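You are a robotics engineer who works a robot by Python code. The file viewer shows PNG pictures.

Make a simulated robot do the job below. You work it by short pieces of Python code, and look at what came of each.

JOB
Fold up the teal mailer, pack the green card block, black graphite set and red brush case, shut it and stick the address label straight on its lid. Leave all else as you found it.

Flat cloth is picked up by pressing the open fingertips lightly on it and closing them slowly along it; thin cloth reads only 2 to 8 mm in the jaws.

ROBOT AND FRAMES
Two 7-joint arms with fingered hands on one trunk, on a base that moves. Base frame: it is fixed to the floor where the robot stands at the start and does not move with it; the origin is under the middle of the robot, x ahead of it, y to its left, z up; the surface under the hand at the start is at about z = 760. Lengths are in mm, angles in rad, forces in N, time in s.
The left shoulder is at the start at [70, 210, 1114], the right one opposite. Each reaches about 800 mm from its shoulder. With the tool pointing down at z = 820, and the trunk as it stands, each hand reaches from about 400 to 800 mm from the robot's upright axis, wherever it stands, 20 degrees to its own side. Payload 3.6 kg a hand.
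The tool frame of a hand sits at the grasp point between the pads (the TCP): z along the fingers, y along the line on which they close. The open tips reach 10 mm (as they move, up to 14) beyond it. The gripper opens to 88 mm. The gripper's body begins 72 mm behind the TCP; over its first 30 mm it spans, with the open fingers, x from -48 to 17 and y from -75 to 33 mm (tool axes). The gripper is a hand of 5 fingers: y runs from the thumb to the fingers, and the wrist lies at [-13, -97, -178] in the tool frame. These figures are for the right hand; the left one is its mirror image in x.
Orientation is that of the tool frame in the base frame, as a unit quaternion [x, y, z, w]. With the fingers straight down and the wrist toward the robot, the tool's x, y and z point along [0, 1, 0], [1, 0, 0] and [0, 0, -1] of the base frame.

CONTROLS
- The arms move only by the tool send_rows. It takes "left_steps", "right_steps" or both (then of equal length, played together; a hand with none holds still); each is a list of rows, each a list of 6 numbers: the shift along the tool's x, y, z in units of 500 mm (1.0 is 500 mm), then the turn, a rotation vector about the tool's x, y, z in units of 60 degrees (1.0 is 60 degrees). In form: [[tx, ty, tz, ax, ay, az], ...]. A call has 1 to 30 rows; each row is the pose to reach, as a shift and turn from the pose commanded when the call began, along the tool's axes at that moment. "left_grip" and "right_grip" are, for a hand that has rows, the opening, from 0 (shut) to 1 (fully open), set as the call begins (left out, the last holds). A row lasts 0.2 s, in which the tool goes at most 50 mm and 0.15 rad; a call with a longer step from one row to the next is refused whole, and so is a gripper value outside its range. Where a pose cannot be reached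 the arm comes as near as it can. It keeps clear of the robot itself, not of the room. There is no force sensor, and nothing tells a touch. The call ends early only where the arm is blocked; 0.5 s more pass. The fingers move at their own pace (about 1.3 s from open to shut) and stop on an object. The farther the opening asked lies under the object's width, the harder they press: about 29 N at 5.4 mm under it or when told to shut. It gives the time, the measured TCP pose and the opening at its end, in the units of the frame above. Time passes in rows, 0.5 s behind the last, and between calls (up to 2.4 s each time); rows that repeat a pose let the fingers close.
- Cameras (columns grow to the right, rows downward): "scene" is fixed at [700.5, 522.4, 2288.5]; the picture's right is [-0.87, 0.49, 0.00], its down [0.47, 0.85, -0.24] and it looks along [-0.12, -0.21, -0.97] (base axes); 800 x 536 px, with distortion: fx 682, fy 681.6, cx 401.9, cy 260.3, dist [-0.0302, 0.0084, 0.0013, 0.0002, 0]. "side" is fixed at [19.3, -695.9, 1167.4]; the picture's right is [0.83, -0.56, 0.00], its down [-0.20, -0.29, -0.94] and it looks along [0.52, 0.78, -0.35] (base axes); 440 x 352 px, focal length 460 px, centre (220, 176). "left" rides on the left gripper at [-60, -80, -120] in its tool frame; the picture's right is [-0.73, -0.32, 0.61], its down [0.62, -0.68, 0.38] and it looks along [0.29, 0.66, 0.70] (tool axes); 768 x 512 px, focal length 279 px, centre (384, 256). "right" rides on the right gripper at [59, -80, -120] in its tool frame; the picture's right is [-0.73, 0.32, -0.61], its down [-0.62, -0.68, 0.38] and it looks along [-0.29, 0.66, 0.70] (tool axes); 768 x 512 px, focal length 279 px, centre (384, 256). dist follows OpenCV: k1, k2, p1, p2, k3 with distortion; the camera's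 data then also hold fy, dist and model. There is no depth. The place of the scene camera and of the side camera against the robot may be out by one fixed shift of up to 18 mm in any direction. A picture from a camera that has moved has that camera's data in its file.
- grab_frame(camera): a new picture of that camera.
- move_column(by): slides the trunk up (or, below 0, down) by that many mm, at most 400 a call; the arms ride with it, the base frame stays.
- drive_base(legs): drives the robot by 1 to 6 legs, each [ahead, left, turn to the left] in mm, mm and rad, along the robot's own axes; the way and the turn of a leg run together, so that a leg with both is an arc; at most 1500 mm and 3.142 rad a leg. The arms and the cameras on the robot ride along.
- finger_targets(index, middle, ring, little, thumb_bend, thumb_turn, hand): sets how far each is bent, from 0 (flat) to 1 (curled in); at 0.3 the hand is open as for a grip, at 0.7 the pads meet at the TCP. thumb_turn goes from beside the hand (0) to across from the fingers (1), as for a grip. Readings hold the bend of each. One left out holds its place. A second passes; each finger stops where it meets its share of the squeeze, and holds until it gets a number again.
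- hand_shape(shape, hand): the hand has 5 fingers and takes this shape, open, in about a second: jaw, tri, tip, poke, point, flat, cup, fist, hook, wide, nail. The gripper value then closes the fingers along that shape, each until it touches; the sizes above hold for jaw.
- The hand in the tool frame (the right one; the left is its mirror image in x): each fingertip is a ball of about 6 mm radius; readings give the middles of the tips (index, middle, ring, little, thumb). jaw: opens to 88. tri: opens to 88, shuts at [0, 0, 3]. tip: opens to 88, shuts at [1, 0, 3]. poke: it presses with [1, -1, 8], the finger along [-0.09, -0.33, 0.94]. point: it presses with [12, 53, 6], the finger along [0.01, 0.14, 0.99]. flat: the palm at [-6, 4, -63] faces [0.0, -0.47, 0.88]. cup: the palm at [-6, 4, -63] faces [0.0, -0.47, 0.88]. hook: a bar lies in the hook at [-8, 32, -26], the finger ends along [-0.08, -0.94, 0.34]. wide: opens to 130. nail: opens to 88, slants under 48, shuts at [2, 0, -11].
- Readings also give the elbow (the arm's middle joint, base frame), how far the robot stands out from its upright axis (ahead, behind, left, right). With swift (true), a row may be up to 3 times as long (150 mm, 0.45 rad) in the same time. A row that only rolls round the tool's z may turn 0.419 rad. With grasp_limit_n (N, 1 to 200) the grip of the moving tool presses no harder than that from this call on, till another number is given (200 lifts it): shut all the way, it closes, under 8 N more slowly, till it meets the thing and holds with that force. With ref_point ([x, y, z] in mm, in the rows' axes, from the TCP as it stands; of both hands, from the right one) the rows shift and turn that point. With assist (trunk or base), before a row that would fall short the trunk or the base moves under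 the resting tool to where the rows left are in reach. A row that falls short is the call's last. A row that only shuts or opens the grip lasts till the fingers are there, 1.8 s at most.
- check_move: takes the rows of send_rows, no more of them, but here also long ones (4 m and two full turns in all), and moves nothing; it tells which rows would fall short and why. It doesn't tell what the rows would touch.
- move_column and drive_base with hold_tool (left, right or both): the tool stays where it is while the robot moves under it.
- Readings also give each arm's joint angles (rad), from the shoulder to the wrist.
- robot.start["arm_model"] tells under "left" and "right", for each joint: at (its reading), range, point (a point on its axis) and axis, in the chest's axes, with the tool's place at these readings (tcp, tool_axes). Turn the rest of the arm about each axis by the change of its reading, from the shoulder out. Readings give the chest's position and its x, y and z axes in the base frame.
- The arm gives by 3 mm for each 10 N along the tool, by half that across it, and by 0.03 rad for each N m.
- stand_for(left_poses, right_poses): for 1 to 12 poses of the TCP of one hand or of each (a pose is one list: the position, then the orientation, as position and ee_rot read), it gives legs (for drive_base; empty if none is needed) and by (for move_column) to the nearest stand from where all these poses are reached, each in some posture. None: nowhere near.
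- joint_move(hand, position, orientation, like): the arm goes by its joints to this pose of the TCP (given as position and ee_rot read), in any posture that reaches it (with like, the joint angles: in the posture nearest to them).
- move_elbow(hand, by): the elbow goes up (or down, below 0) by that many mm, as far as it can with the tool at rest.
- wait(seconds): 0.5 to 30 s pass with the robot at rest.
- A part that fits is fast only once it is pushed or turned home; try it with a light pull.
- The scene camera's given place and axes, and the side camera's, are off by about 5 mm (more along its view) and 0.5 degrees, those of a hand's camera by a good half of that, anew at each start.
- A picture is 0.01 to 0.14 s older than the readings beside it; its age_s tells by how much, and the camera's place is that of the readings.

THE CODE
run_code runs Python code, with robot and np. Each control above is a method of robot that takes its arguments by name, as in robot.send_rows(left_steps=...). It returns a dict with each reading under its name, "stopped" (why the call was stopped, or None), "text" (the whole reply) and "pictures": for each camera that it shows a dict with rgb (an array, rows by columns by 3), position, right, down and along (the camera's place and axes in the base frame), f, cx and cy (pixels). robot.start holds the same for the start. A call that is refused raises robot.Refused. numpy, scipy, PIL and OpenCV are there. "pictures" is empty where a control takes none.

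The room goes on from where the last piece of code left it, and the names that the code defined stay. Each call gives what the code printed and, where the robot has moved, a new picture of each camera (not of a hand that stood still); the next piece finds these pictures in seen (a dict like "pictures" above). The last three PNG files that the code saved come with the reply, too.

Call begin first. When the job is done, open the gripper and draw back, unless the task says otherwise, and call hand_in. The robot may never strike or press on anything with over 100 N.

Request:
begin()

```text
The code runs in /workdir/runs/start0.
time_s: 0.0
left_position: [428.3, 375.7, 1056.9]
left_ee_rot: [0.707, 0.707, 0.0, 0.0]
left_grip_width: 87.9
left_shape: jaw
left_bend: [0.3, 0.3, 0.3, 0.3, 0.3, 0.97]
left_fingertips: [[-5.1, 48.6, 2.3], [9.7, 50.4, 3.0], [22.8, 49.3, 0.0], [36.3, 48.3, -16.4], [0.3, -49.8, 1.1]]
left_joint angles: [-0.311, 1.546, 0.763, 2.152, 1.449, -1.417, 0.571]
left_elbow: [91.6, 517.6, 1120.6]
right_position: [570.2, -56.9, 1058.7]
right_ee_rot: [0.707, 0.707, -0.001, 0.0]
right_grip_width: 87.7
right_shape: jaw
right_bend: [0.3, 0.3, 0.3, 0.3, 0.3, 0.97]
right_fingertips: [[5.0, 49.5, 2.1], [-9.9, 50.2, 2.5], [-23.3, 50.4, 0.1], [-36.2, 48.5, -15.9], [-0.3, -50.3, 1.6]]
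right_joint angles: [1.904, 0.494, -1.616, 1.681, -1.869, 1.412, -1.925]
right_elbow: [339.0, -329.6, 1204.0]
trunk travel left (down, up): [-650.0, 290.0]
robot x, y, heading: [0.4, 1.3, -0.0]
stands out: [635.0, 267.0, 584.0, 391.0]
chest position: [3.9, 1.3, 1112.4]
chest axes: [[1.0, 0.0, -0.0024], [0.0, 1.0, -0.0011], [0.0024, 0.0011, 1.0]]
at 0 s; pictures: scene, right, left, side
```

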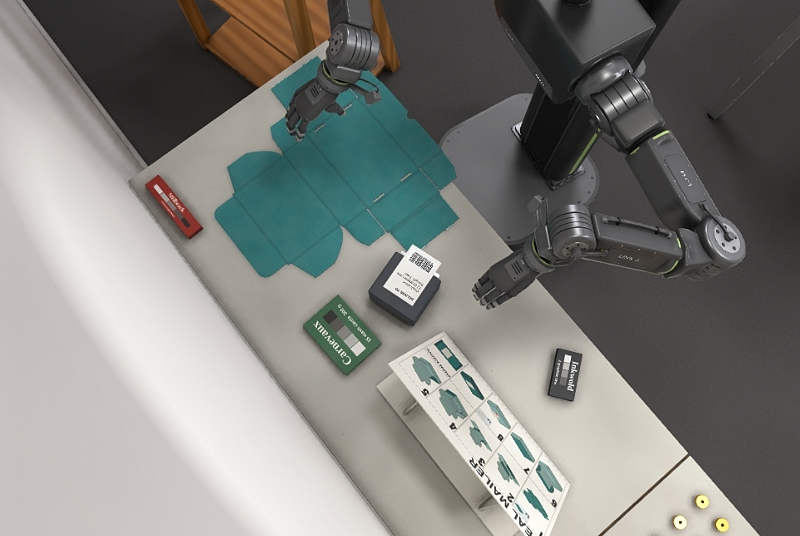

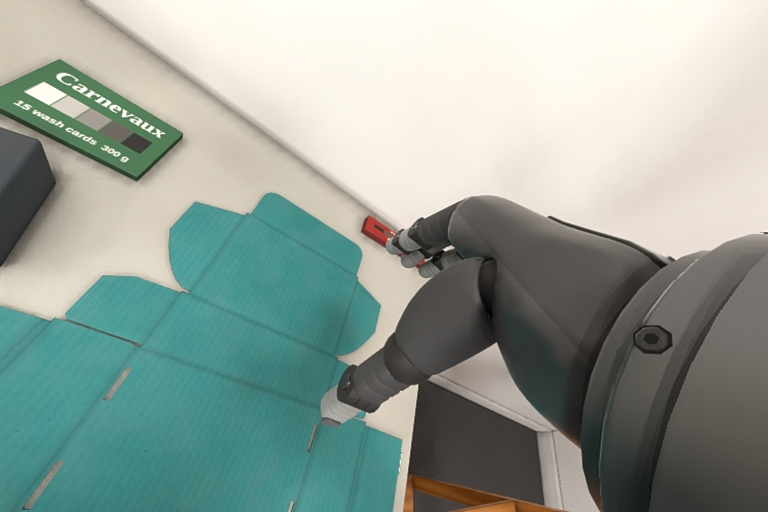

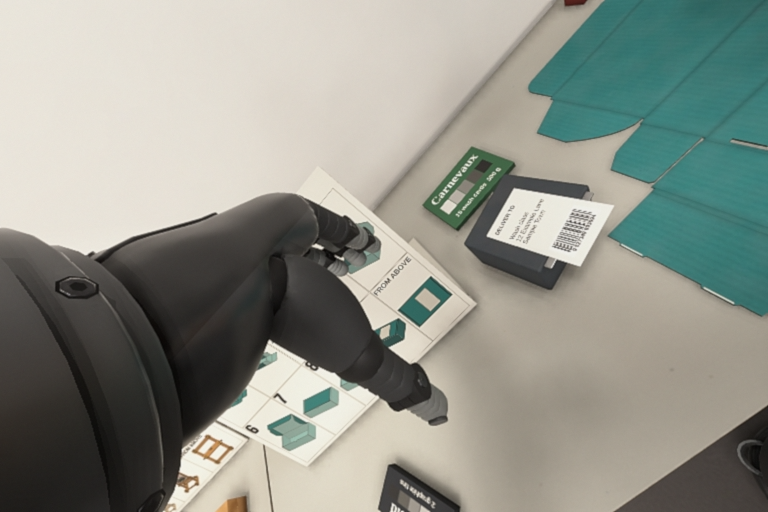

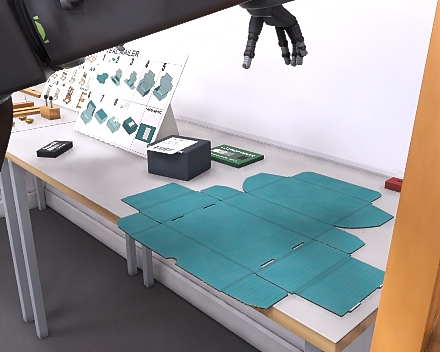

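```python
import os, cv2
from PIL import Image
print(os.getcwd(), os.listdir('.'))
print(robot.start.keys())
for k,v in robot.start['pictures'].items():
    print(k, {kk:(vv if kk!='rgb' else vv.shape) for kk,vv in v.items()})
print(robot.start['arm_model'])
P=robot.start['pictures']
im=Image.fromarray(P['scene']['rgb']).crop((370,320,600,536)).resize((1150,1080),Image.LANCZOS).rotate(180)
im.save('a.png')
im=Image.fromarray(P['scene']['rgb']).crop((130,30,480,330)).resize((1400,1200),Image.LANCZOS)
im.save('b.png')
im=Image.fromarray(P['side']['rgb']).resize((1320,1056),Image.LANCZOS)
im.save('c.png')
```

```text
/workdir/runs/start0 ['now.json', '.link', '.new', '.mark', '.shown', 'printed.txt', 'pics']
dict_keys(['stopped', 'text', 'time_s', 'left_position', 'left_ee_rot', 'left_grip_width', 'left_shape', 'left_bend', 'left_fingertips', 'left_joint angles', 'left_elbow', 'right_position', 'right_ee_rot', 'right_grip_width', 'right_shape', 'right_bend', 'right_fingertips', 'right_joint angles', 'right_elbow', 'trunk travel left (down, up)', 'robot x, y, heading', 'stands out', 'chest position', 'chest axes', 'pictures', 'arm_model'])
scene {'position': array([ 700.5,  522.4, 2288.5]), 'right': array([-0.8744,  0.4851,  0.    ]), 'down': array([ 0.4712,  0.8493, -0.238 ]), 'along': array([-0.1155, -0.2081, -0.9713]), 'f': 682.0, 'cx': 401.9, 'cy': 260.3, 'fy': 681.6, 'dist': array([-0.0302,  0.0084,  0.0013,  0.0002,  0.    ]), 'model': 'radial', 'age_s': 0.048, 'rgb': (536, 800, 3)}
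right {'position': array([4.914e+02, 9.000e-01, 1.180e+03]), 'right': array([ 0.324 , -0.7245,  0.6084]), 'down': array([-0.6828, -0.6241, -0.3797]), 'along': array([ 0.6548, -0.2925, -0.697 ]), 'f': 279.2, 'cx': 384.0, 'cy': 256.0, 'age_s': 0.025, 'rgb': (512, 768, 3)}
left {'position': array([ 350.3,  316.3, 1177. ]), 'right': array([-0.3234, -0.7268, -0.606 ]), 'down': array([-0.6825,  0.6227, -0.3828]), 'along': array([ 0.6555,  0.2898, -0.6974]), 'f': 279.2, 'cx': 384.0, 'cy': 256.0, 'age_s': 0.053, 'rgb': (512, 768, 3)}
side {'position': array([  19.3, -695.9, 1167.4]), 'right': array([ 0.828 , -0.5607,  0.    ]), 'down': array([-0.1975, -0.2917, -0.9359]), 'along': array([ 0.5247,  0.775 , -0.3522]), 'f': 460.2, 'cx': 220.0, 'cy': 176.0, 'age_s': 0.052, 'rgb': (352, 440, 3)}
{'left': {'at': [-0.31154, 1.54566, 0.76341, 2.15199, 1.44932, -1.41633, 0.57107], 'range': [[-1.15192, 2.96706], [-0.40143, 2.56563], [-2.56563, 2.56563], [0.03491, 2.51327], [-2.86234, 2.86234], [-1.41372, 1.41372], [-3.00197, 3.00197]], 'point': [[67.3, 141.1, 0.5], [67.3, 209.0, 0.5], [66.6, 301.0, -1.6], [91.1, 516.2, 6.3], [175.6, 491.0, 48.1], [325.2, 385.1, 123.2], [358.5, 385.2, 79.4]], 'axis': [[0.0, -1.0, -0.0011], [0.9526, 0.0003, -0.3042], [0.0077, -0.9997, 0.0229], [0.439, -0.0172, -0.8983], [-0.7552, 0.5347, -0.3792], [-0.4301, -0.8408, -0.3289], [-0.605, -0.002, 0.7962]], 'slides': [False, False, False, False, False, False, False], 'tcp': [422.8, 372.9, -54.3], 'tool_axes': [[-0.0004, 1.0, 0.0022], [1.0, 0.0004, 0.004], [0.004, 0.0022, -1.0]]}, 'right': {'at': [1.90433, 0.49428, -1.61548, 1.68023, -1.86925, 1.41215, -1.92527], 'range': [[-1.15192, 2.96706], [-0.40143, 2.56563], [-2.56563, 2.56563], [0.03491, 2.51327], [-2.86234, 2.86234], [-1.41372, 1.41372], [-3.00197, 3.00197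]], 'point': [[67.3, -143.6, 0.1], [67.3, -211.6, 0.1], [143.8, -255.2, 26.7], [335.7, -331.6, 92.3], [395.6, -256.2, 108.7], [468.5, -72.9, 125.1], [501.8, -72.8, 81.3]], 'axis': [[0.0, -1.0, -0.0011], [0.3297, 0.0011, -0.9441], [0.8311, -0.4747, 0.2897], [-0.3093, 0.0382, 0.9502], [0.3685, 0.9259, 0.0827], [-0.7469, 0.3479, -0.5666], [0.6047, 0.0011, -0.7965]], 'slides': [False, False, False, False, False, False, False], 'tcp': [566.1, -60.0, -52.3], 'tool_axes': [[0.0, 1.0, 0.0013], [1.0, 0.0, 0.0036], [0.0036, 0.0013, -1.0]]}}
at 0 s; pictures: a.png, b.png, c.png
```

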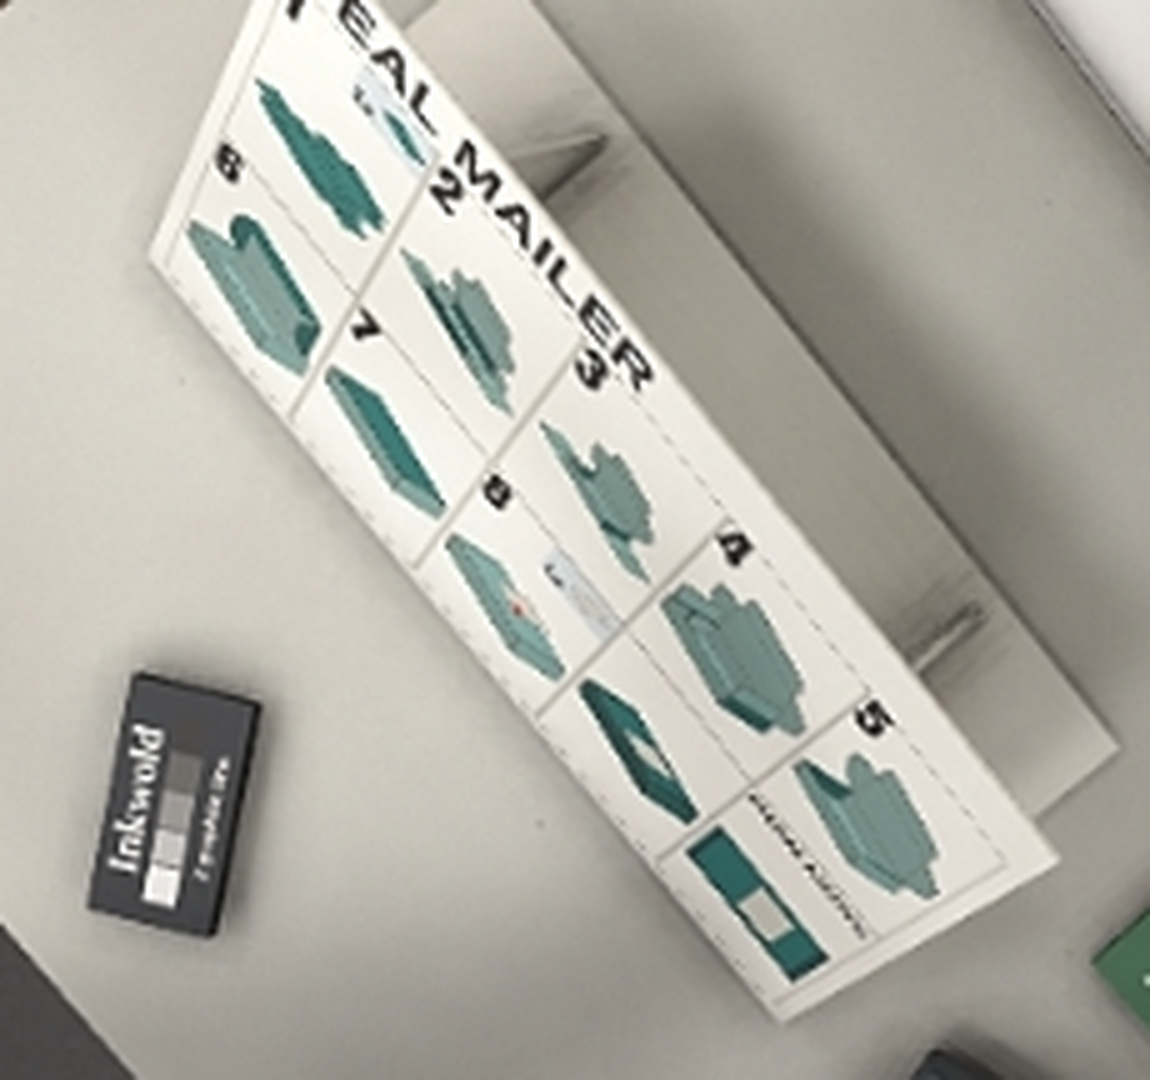

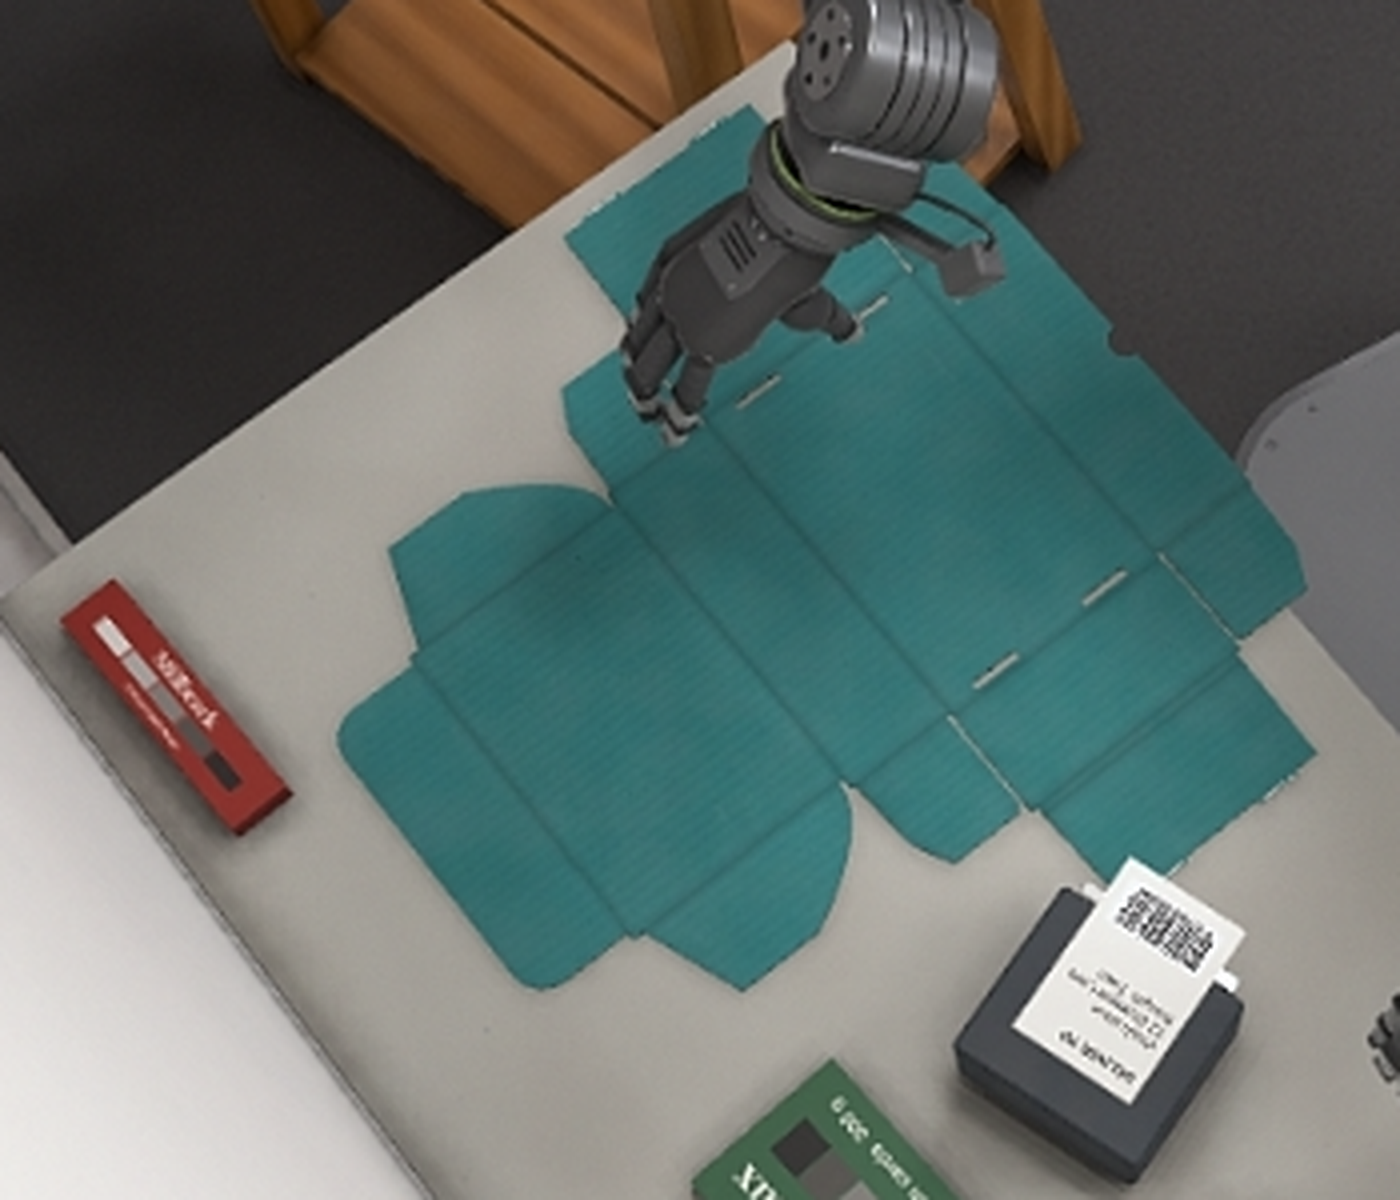

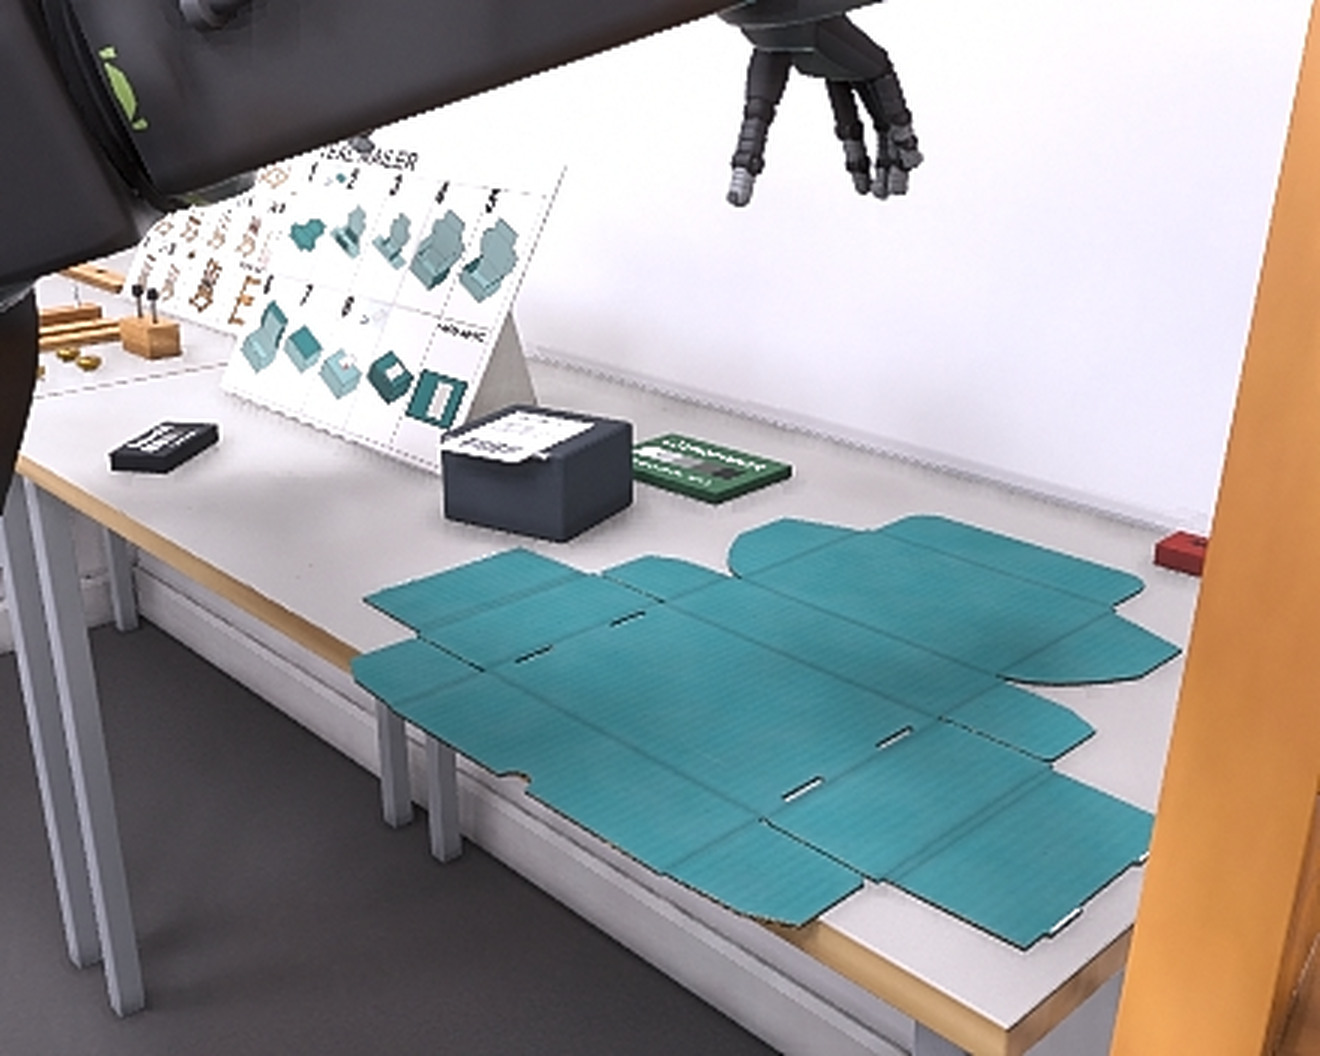

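```python
src = r'''
import numpy as np, cv2, time
from PIL import Image
from scipy.spatial.transform import Rotation as Rot, Slerp
np.set_printoptions(precision=2, suppress=True, linewidth=160)
A=lambda *a: np.array(a,float)
def unit(v):
    v=np.asarray(v,float); return v/np.linalg.norm(v)
def proj(cam,pts):
    pts=np.atleast_2d(np.asarray(pts,float)); d=pts-cam['position']
    z=d@cam['along']; x=d@cam['right']/z; y=d@cam['down']/z
    if 'dist' in cam and cam['dist'] is not None:
        k1,k2,p1,p2,k3=cam['dist']; r2=x*x+y*y; f=1+k1*r2+k2*r2*r2+k3*r2**3
        x,y=x*f+2*p1*x*y+p2*(r2+2*x*x), y*f+p1*(r2+2*y*y)+2*p2*x*y
    u=cam['f']*x+cam['cx']; v=cam.get('fy',cam['f'])*y+cam['cy']
    u=np.where(z>1,u,-1e4); v=np.where(z>1,v,-1e4)
    return np.stack([u,v],-1)
def ray(cam,uv):
    x=(uv[0]-cam['cx'])/cam['f']; y=(uv[1]-cam['cy'])/cam.get('fy',cam['f'])
    if 'dist' in cam and cam['dist'] is not None:
        k1,k2,p1,p2,k3=cam['dist']; x0,y0=x,y
        for _ in range(10):
            r2=x*x+y*y; f=1+k1*r2+k2*r2*r2+k3*r2**3
            x=(x0-(2*p1*x*y+p2*(r2+2*x*x)))/f; y=(y0-(p1*(r2+2*y*y)+2*p2*x*y))/f
    return unit(cam['along']+x*cam['right']+y*cam['down'])
def bp(cam,uv,z=760,axis=2):
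    r=ray(cam,uv); t=(z-cam['position'][axis])/r[axis]; return cam['position']+t*r
def tri(*obs):
    M=np.zeros((3,3)); b=np.zeros(3)
    for cam,uv in obs:
        r=ray(cam,uv); Q=np.eye(3)-np.outer(r,r); M+=Q; b+=Q@cam['position']
    p=np.linalg.solve(M,b)
    return p,[float(np.round(np.linalg.norm(np.cross(p-c['position'],ray(c,uv))),1)) for c,uv in obs]
def ortho(cam,x0,x1,y0,y1,z=760,s=2.0,grid=50,name=None):
    # picture: up = +x, left = +y
    H=int((x1-x0)*s); W=int((y1-y0)*s)
    X=x1-(np.arange(H)+.5)/s; Y=y1-(np.arange(W)+.5)/s
    XX,YY=np.meshgrid(X,Y,indexing='ij')
    uv=proj(cam,np.stack([XX.ravel(),YY.ravel(),np.full(XX.size,z)],-1)).reshape(H,W,2).astype(np.float32)
    im=cv2.remap(cam['rgb'],uv[...,0]-.5,uv[...,1]-.5,cv2.INTER_CUBIC)
    im=np.ascontiguousarray(im)
    if grid:
        ov=im.copy()
        for x in np.arange(np.ceil(x0/grid)*grid,x1,grid):
            r=int((x1-x)*s); cv2.line(ov,(0,r),(W,r),(255,255,0),1); cv2.putText(im,str(int(x)),(2,r-2),0,.45,(255,0,0),1);cv2.putText(ov,str(int(x)),(2,r-2),0,.45,(255,0,0),1)
        for y in np.arange(np.ceil(y0/grid)*grid,y1,grid):
            c=int((y1-y)*s); cv2.line(ov,(c,0),(c,H),(255,255,0),1); cv2.putText(im,str(int(y)),(c+2,12),0,.45,(255,0,0),1);cv2.putText(ov,str(int(y)),(c+2,12),0,.45,(255,0,0),1)
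        im=cv2.addWeighted(im,.7,ov,.3,0)
    if name: Image.fromarray(im).save(name)
    return im
def crop(cam,box,k,name,rot=0,pts=None,grid=0):
    rgb=cam['rgb'] if isinstance(cam,dict) else cam
    im=Image.fromarray(rgb).crop(box); im=im.resize((int(im.width*k),int(im.height*k)),Image.LANCZOS)
    a=np.array(im)
    if grid:
        ov=a.copy()
        for u in range(int(np.ceil(box[0]/grid)*grid),box[2],grid):
            c=int((u-box[0])*k); cv2.line(ov,(c,0),(c,a.shape[0]),(255,255,0),1)
            for t in (a,ov): cv2.putText(t,str(u),(c+2,12),0,.45,(255,0,0),1)
        for v in range(int(np.ceil(box[1]/grid)*grid),box[3],grid):
            r=int((v-box[1])*k); cv2.line(ov,(0,r),(a.shape[1],r),(255,255,0),1)
            for t in (a,ov): cv2.putText(t,str(v),(2,r-2),0,.45,(255,0,0),1)
        a=cv2.addWeighted(a,.7,ov,.3,0)
    if pts is not None:
        for u,v in proj(cam,pts):
            cv2.circle(a,(int((u-box[0])*k),int((v-box[1])*k)),3,(255,0,255),-1)
    im=Image.fromarray(a)
    if rot: im=im.rotate(rot,expand=True)
    im.save(name)
'''
open('h1.py','w').write(src); exec(src)
P0=robot.start['pictures']
ortho(P0['scene'],200,950,-450,750,762,1.2,name='a.png')
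ortho(P0['scene'],230,830,-420,220,762,2.2,name='b.png')
ortho(P0['right'],230,830,-420,220,762,2.2,name='c.png')
```

```text
at 0 s; pictures: a.png, b.png, c.png
```

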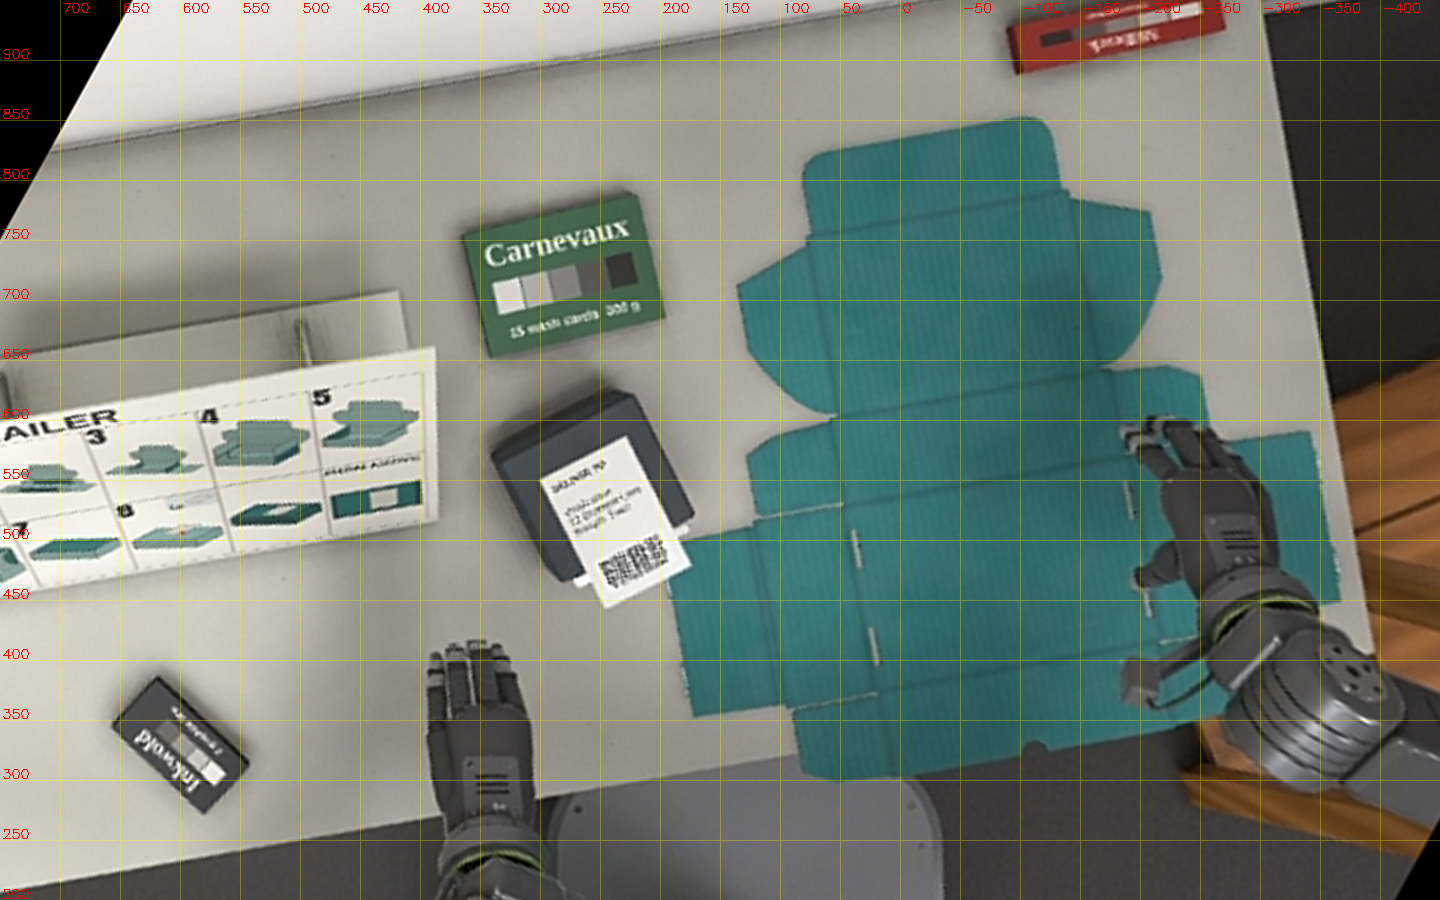

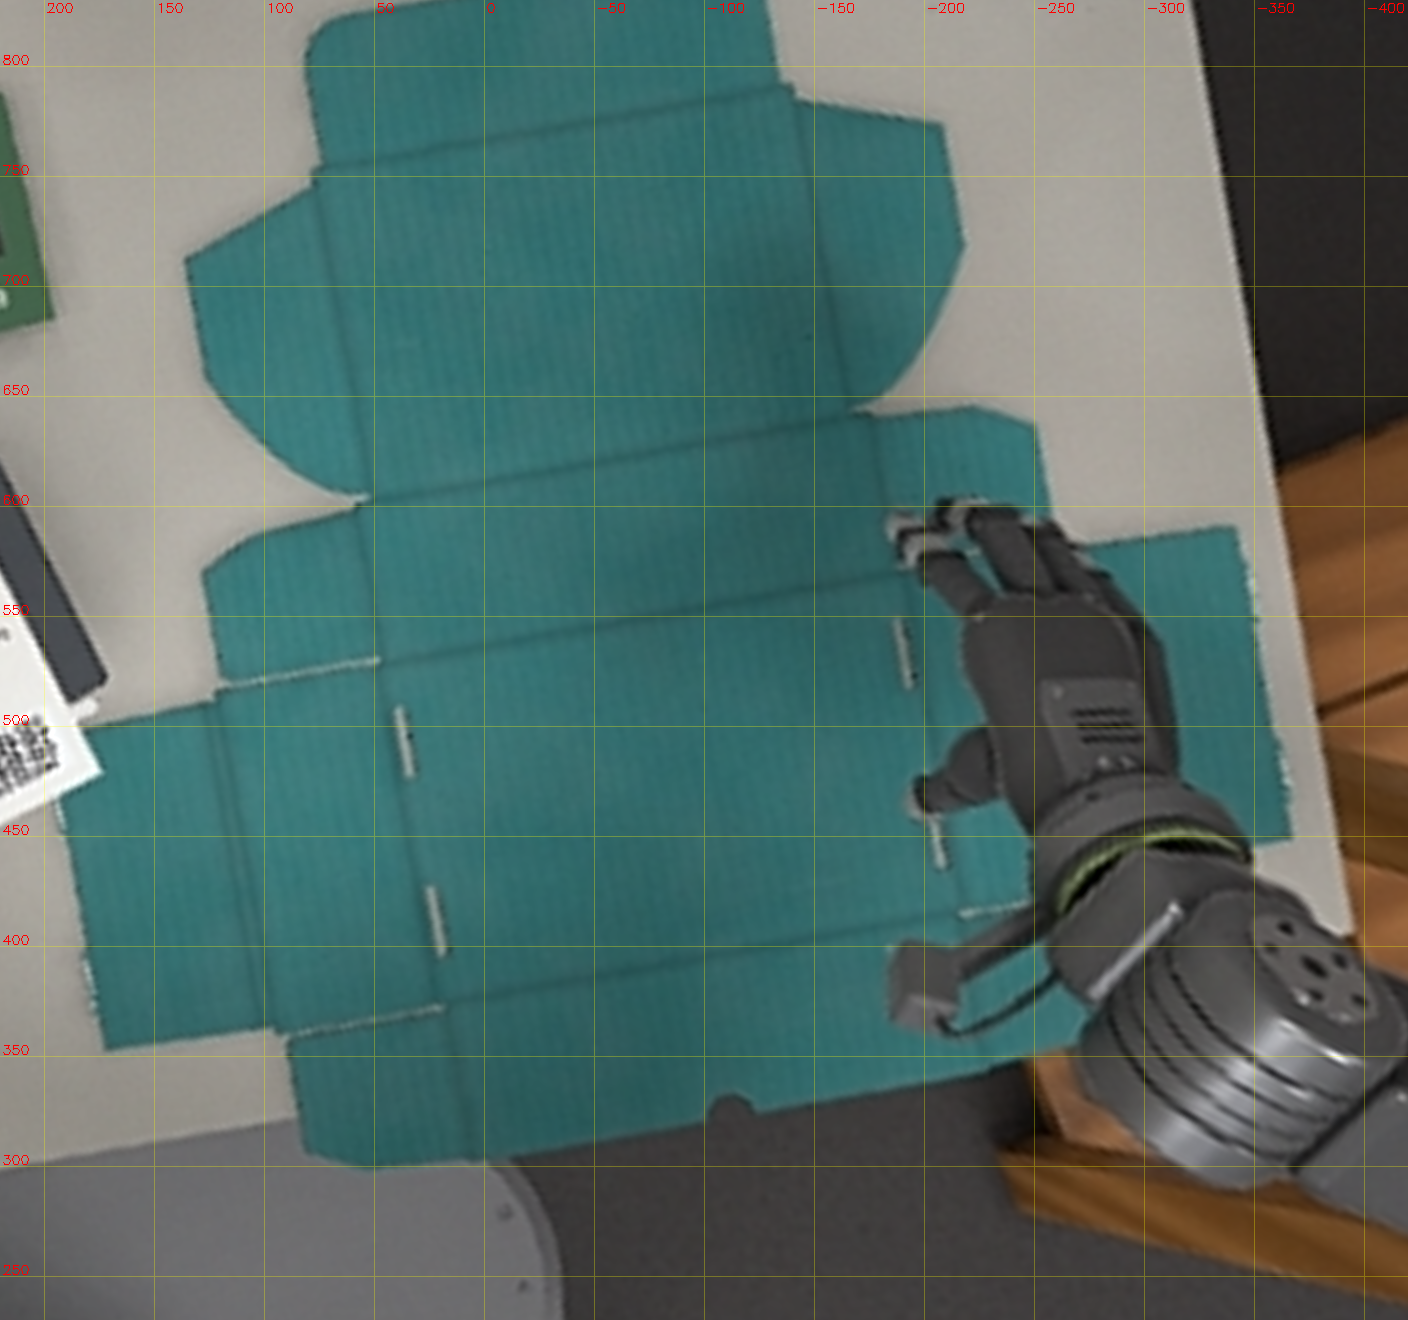

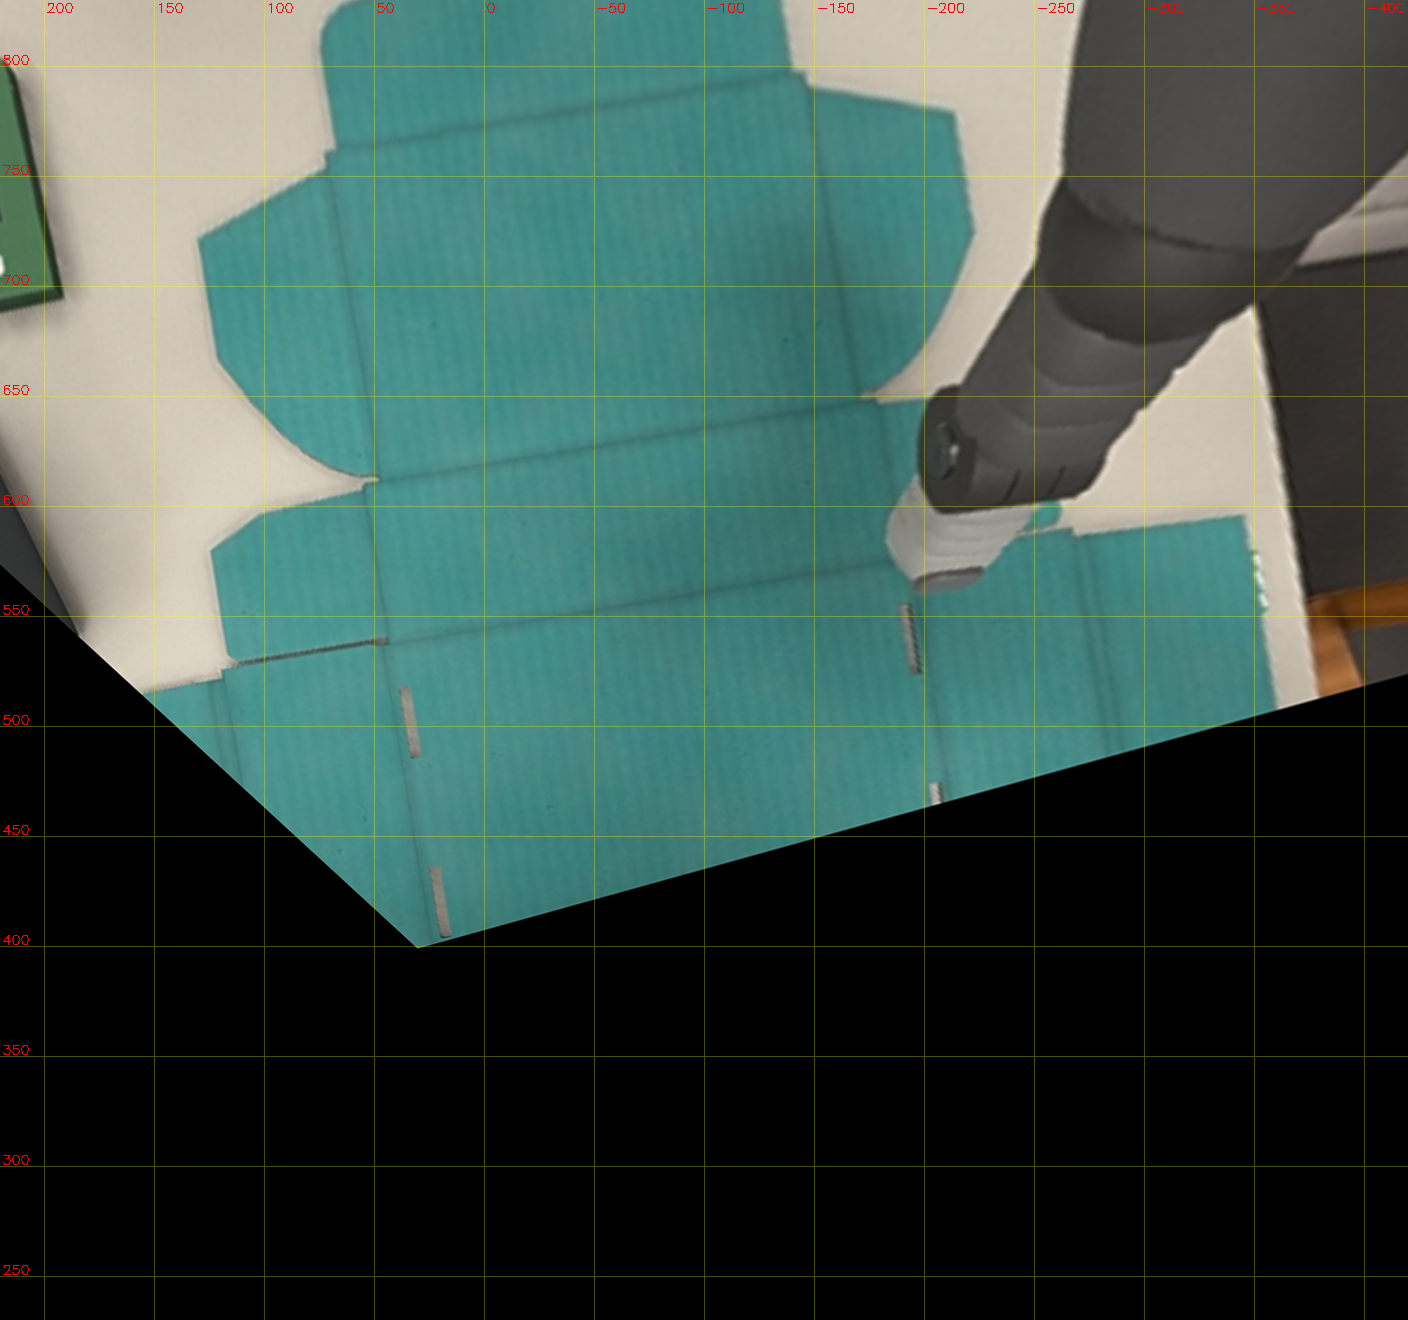

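```python
src2 = r'''
class S: pass
st=S(); st.cmd={}; st.last=None; st.log=[]
def Q2R(q): return Rot.from_quat(q).as_matrix()
def R2Q(R): return Rot.from_matrix(R).as_quat()
def rv(v): return Rot.from_rotvec(np.asarray(v,float)).as_matrix()
def Rx(d): return rv([np.radians(d),0,0])
def Ry(d): return rv([0,np.radians(d),0])
def Rz(d): return rv([0,0,np.radians(d)])
RD=np.array([[0,1,0],[1,0,0],[0,0,-1.]])
def meas(h,r=None):
    r=r or st.last
    return np.array(r[h+'_position'],float),Q2R(r[h+'_ee_rot'])
def sync(*hs):
    for h in hs or ('left','right'): st.cmd[h]=meas(h)
def upd(r):
    st.last={**(st.last or {}),**r}
    if r.get('stopped'): print('STOPPED:',r['stopped'])
    return r
def ang(Ra,Rb): return np.linalg.norm(Rot.from_matrix(Ra.T@Rb).as_rotvec())
def interp(a,b,t):
    return a[0]+(b[0]-a[0])*t, a[1]@rv(Rot.from_matrix(a[1].T@b[1]).as_rotvec()*t)
def torow(c,p):
    return [float(x) for x in list(c[1].T@(p[0]-c[0])/500)+list(Rot.from_matrix(c[1].T@p[1]).as_rotvec()/np.radians(60))]
def dense(paths,v=40,w=0.13):
    # paths: dict hand-> list of poses (equal length); returns dict hand-> rows of poses
    hs=list(paths); n=len(paths[hs[0]]); out={h:[] for h in hs}; prev={h:st.cmd[h] for h in hs}
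    for i in range(n):
        k=1
        for h in hs:
            p=paths[h][i]; k=max(k,int(np.ceil(np.linalg.norm(p[0]-prev[h][0])/v-1e-6)),int(np.ceil(ang(p[1],prev[h][1])/w-1e-6)))
        for h in hs:
            p=paths[h][i]
            out[h]+=[interp(prev[h],p,(j+1)/k) for j in range(k)]; prev[h]=p
    return out
def aslist(p):
    if p is None: return None
    if isinstance(p,tuple): p=[p]
    return [(np.array(a,float),np.array(b,float)) for a,b in p]
def go(L=None,R=None,v=40,w=0.13,lg=None,rg=None,quiet=False,**kw):
    paths={}
    if L is not None: paths['left']=aslist(L)
    if R is not None: paths['right']=aslist(R)
    if lg is not None and L is None: paths['left']=[st.cmd['left']]
    if rg is not None and R is None: paths['right']=[st.cmd['right']]
    n=max(len(p) for p in paths.values())
    for h in paths: paths[h]=paths[h]+[paths[h][-1]]*(n-len(paths[h]))
    D=dense(paths,v,w); N=len(next(iter(D.values()))); i=0; ok=True
    while i<N:
        j=min(N,i+30)
        while any(max(ang(st.cmd[h][1],p[1]) for p in D[h][i:j])>2.9 for h in D) and j>i+1: j-=1
        a=dict(kw)
        for h in D: a[h+'_steps']=[torow(st.cmd[h],p) for p in D[h][i:j]]
        if i==0:
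            if lg is not None: a['left_grip']=lg
            if rg is not None: a['right_grip']=rg
        r=upd(robot.send_rows(**a))
        for h in D: st.cmd[h]=D[h][j-1]
        if r.get('stopped'):
            print(r['text'][:600]); ok=False
            for h in D:
                print(h,'aim',st.cmd[h][0],'is',meas(h)[0]); sync(h)
            break
        i=j
    if not quiet: show(*D)
    return ok
def show(*hs):
    for h in hs or ('left','right'):
        p,R=meas(h); c=st.cmd[h]
        print(h,'p',p,'err',p-c[0],'rot err',np.degrees(Rot.from_matrix(R@c[1].T).as_rotvec()),'w',st.last[h+'_grip_width'],'q',st.last[h+'_joint angles'],'elb',st.last[h+'_elbow'])
def chk(L=None,R=None):
    a={}
    if L is not None: a['left_steps']=[torow(st.cmd['left'],p) for p in aslist(L)]
    if R is not None: a['right_steps']=[torow(st.cmd['right'],p) for p in aslist(R)]
    r=robot.check_move(**a); return r['text']
def tips(h):
    p,R=meas(h); return p+np.array(st.last[h+'_fingertips'])@R.T
def grab(c): 
    r=robot.grab_frame(camera=c); return r['pictures'][c]
def jm(h,p,R,like=None):
    a=dict(hand=h,position=[float(x) for x in p],orientation=[float(x) for x in R2Q(R)])
    if like is not None: a['like']=[float(x) for x in like]
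    r=upd(robot.joint_move(**a)); st.cmd[h]=(np.array(p,float),np.array(R))
    if r.get('stopped'): sync(h)
    show(h); return r
def shape(h,s):
    r=upd(robot.hand_shape(shape=s,hand=h)); return r
def fing(h,**k):
    r=upd(robot.finger_targets(hand=h,**k)); return r
'''
open('h2.py','w').write(src2); exec(src2)
upd(robot.start); sync()
print(chk(L=(A(330,600,930),Rz(10)@RD)))
```

```text
every row is in reach
left fingertips at the last pose, as now bent (base frame): [[377.0, 602.0, 929.0], [376.0, 616.0, 928.0], [374.0, 630.0, 931.0], [369.0, 642.0, 947.0], [279.0, 590.0, 930.0]]
at 0 s; pictures: scene, side
```

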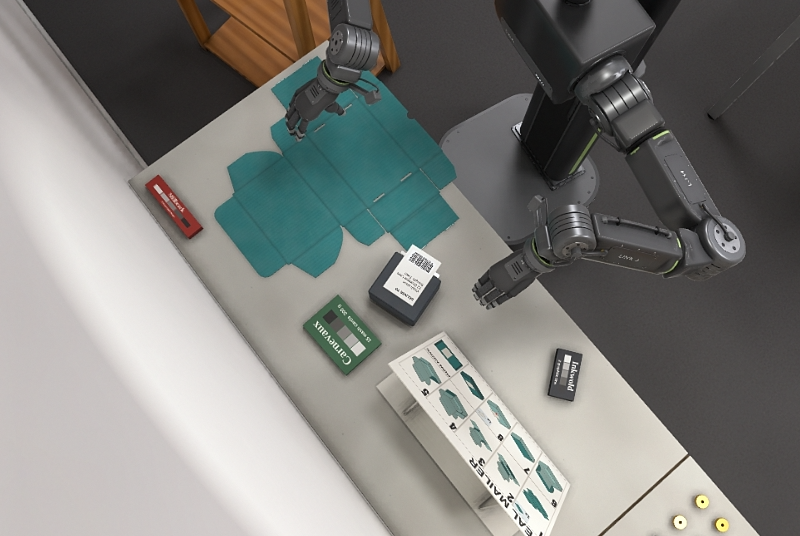

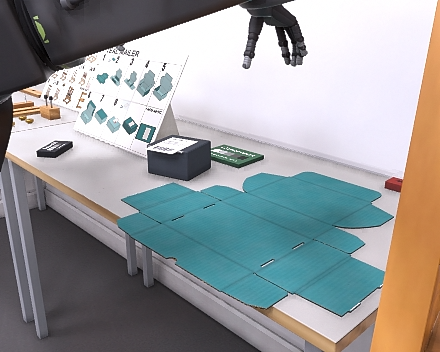

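```python
CAMP={'left':A(-60,-80,-120),'right':A(59,-80,-120)}
R1=Rz(30)@Ry(-12)@RD
p1=A(290,530,1010)-R1@CAMP['left']
print(p1, chk(L=(p1,R1)))
go(L=[(p1+A(0,0,100),R1),(p1,R1)])
```

```text
[349.37 633.56 909.26] every row is in reach
left fingertips at the last pose, as now bent (base frame): [[392.0, 652.0, 918.0], [386.0, 665.0, 918.0], [379.0, 677.0, 921.0], [367.0, 685.0, 936.0], [306.0, 608.0, 899.0]]
left p [348.5 633.4 911.5] err [-0.87 -0.16  2.24] rot err [ 0.16 -0.06  0.02] w 87.9 q [-0.833, 0.946, 1.11, 1.873, 0.995, -1.012, 0.286] elb [-37.1, 475.0, 1000.5]
at 4 s; pictures: scene, left, side
```

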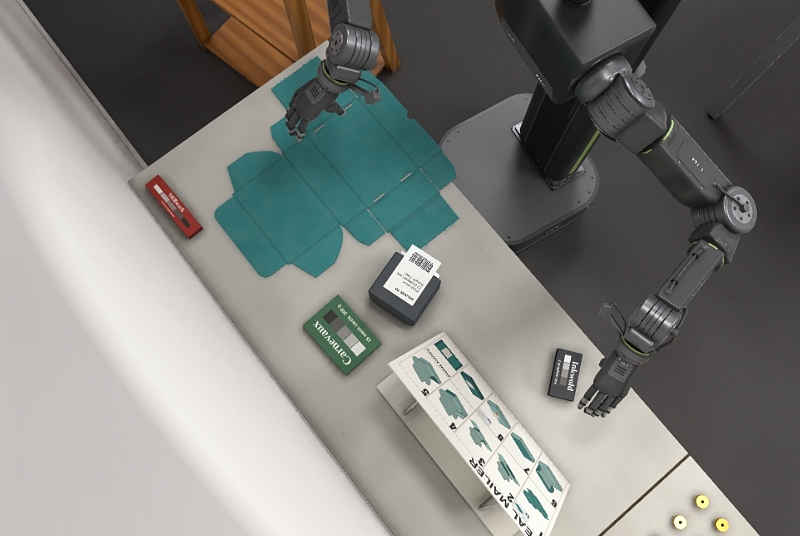

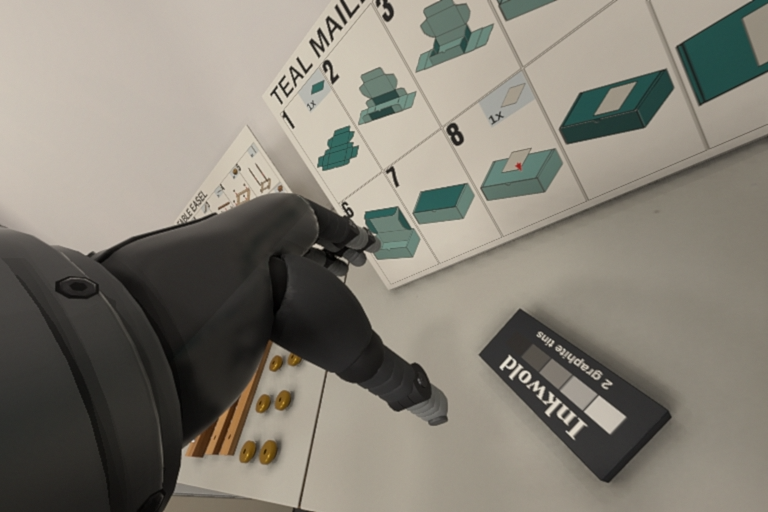

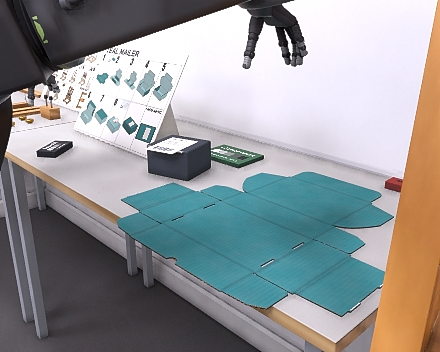

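```python
c1=seen['left']
R2=Rz(30)@Ry(-32)@RD
p2=A(260,540,1040)-R2@CAMP['left']
print(p2)
go(L=(p2,R2))
c2=grab('left')
def view(cam,center,f=900,size=(1400,900),up=A(0,0,1),name=None):
    al=unit(center-cam['position']); ri=unit(np.cross(al,up)); dn=np.cross(al,ri)
    U,V=np.meshgrid(np.arange(size[0])-size[0]/2,np.arange(size[1])-size[1]/2)
    d=al+U[...,None]/f*ri+V[...,None]/f*dn
    uv=proj(cam,cam['position']+100*d.reshape(-1,3)).reshape(size[1],size[0],2).astype(np.float32)
    im=cv2.remap(cam['rgb'],uv[...,0]-.5,uv[...,1]-.5,cv2.INTER_CUBIC)
    if name: Image.fromarray(im).save(name)
    return dict(position=cam['position'],along=al,right=ri,down=dn,f=f,cx=size[0]/2,cy=size[1]/2,rgb=im)
view(c2,A(520,610,880),900,name='a.png');
```

```text
[343.83 657.68 980.63]
left p [344.1 655.4 983.2] err [ 0.27 -2.28  2.57] rot err [ 0.09  0.06 -0.03] w 87.9 q [-0.778, 0.819, 1.234, 1.943, 0.976, -0.81, 0.182] elb [-54.2, 450.5, 968.9]
at 5 s; pictures: scene, left, side, a.png
```

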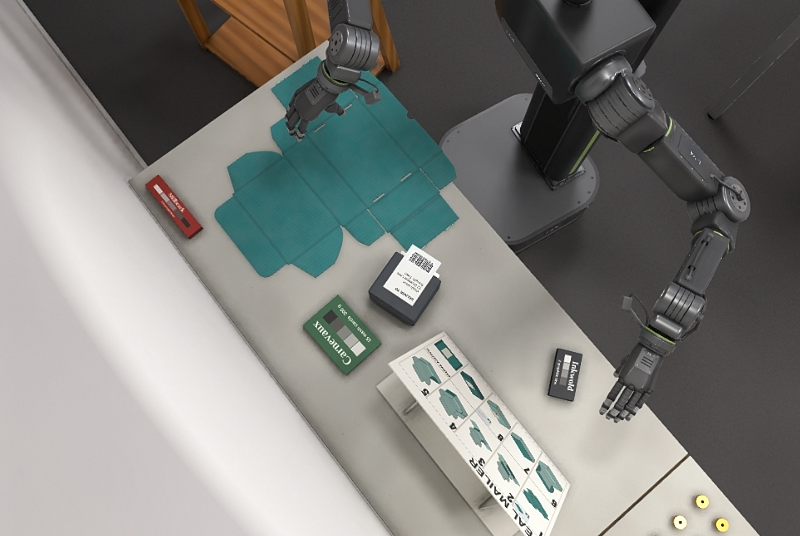

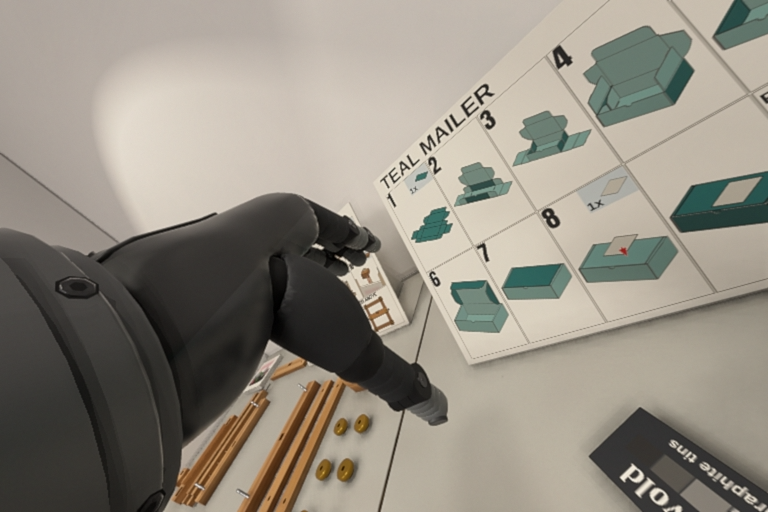

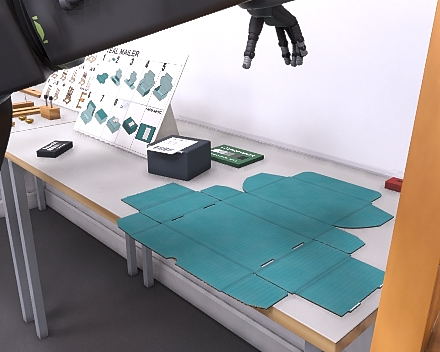

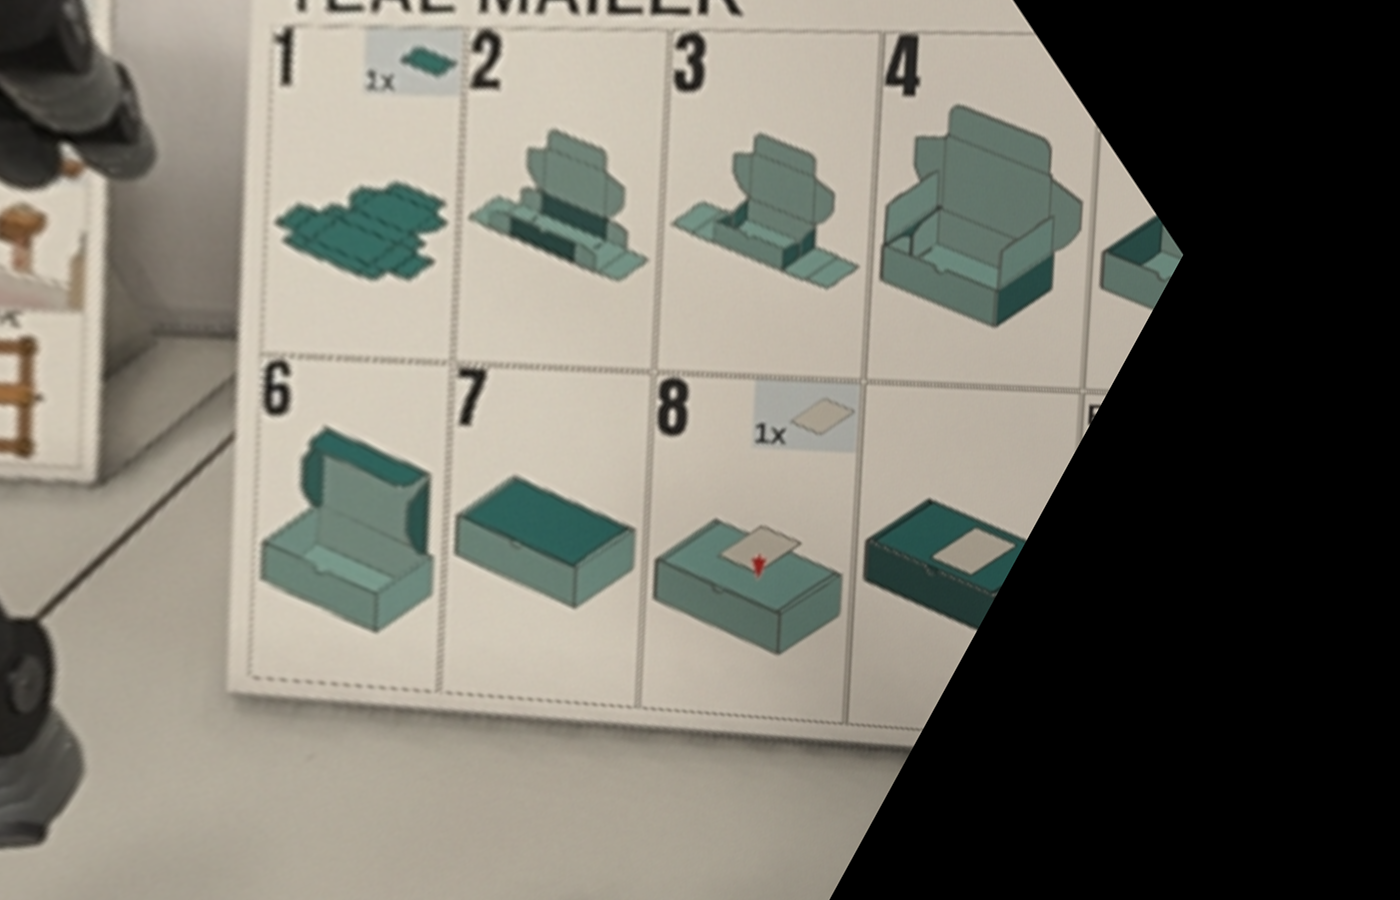

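```python
R3=Rz(5)@Ry(-32)@RD
p3=A(280,440,1040)-R3@CAMP['left']
print(p3)
go(L=(p3,R3))
c3=grab('left')
view(c3,A(520,520,880),1000,name='a.png');
```

```text
[405.7  511.23 980.63]
left p [404.9 507.2 981.9] err [-0.8  -4.03  1.27] rot err [ 0.25 -0.21  0.05] w 87.9 q [-0.789, 0.876, 1.094, 2.161, 1.196, -0.75, 0.054] elb [-42.7, 465.3, 978.3]
at 7 s; pictures: scene, left, side, a.png
```

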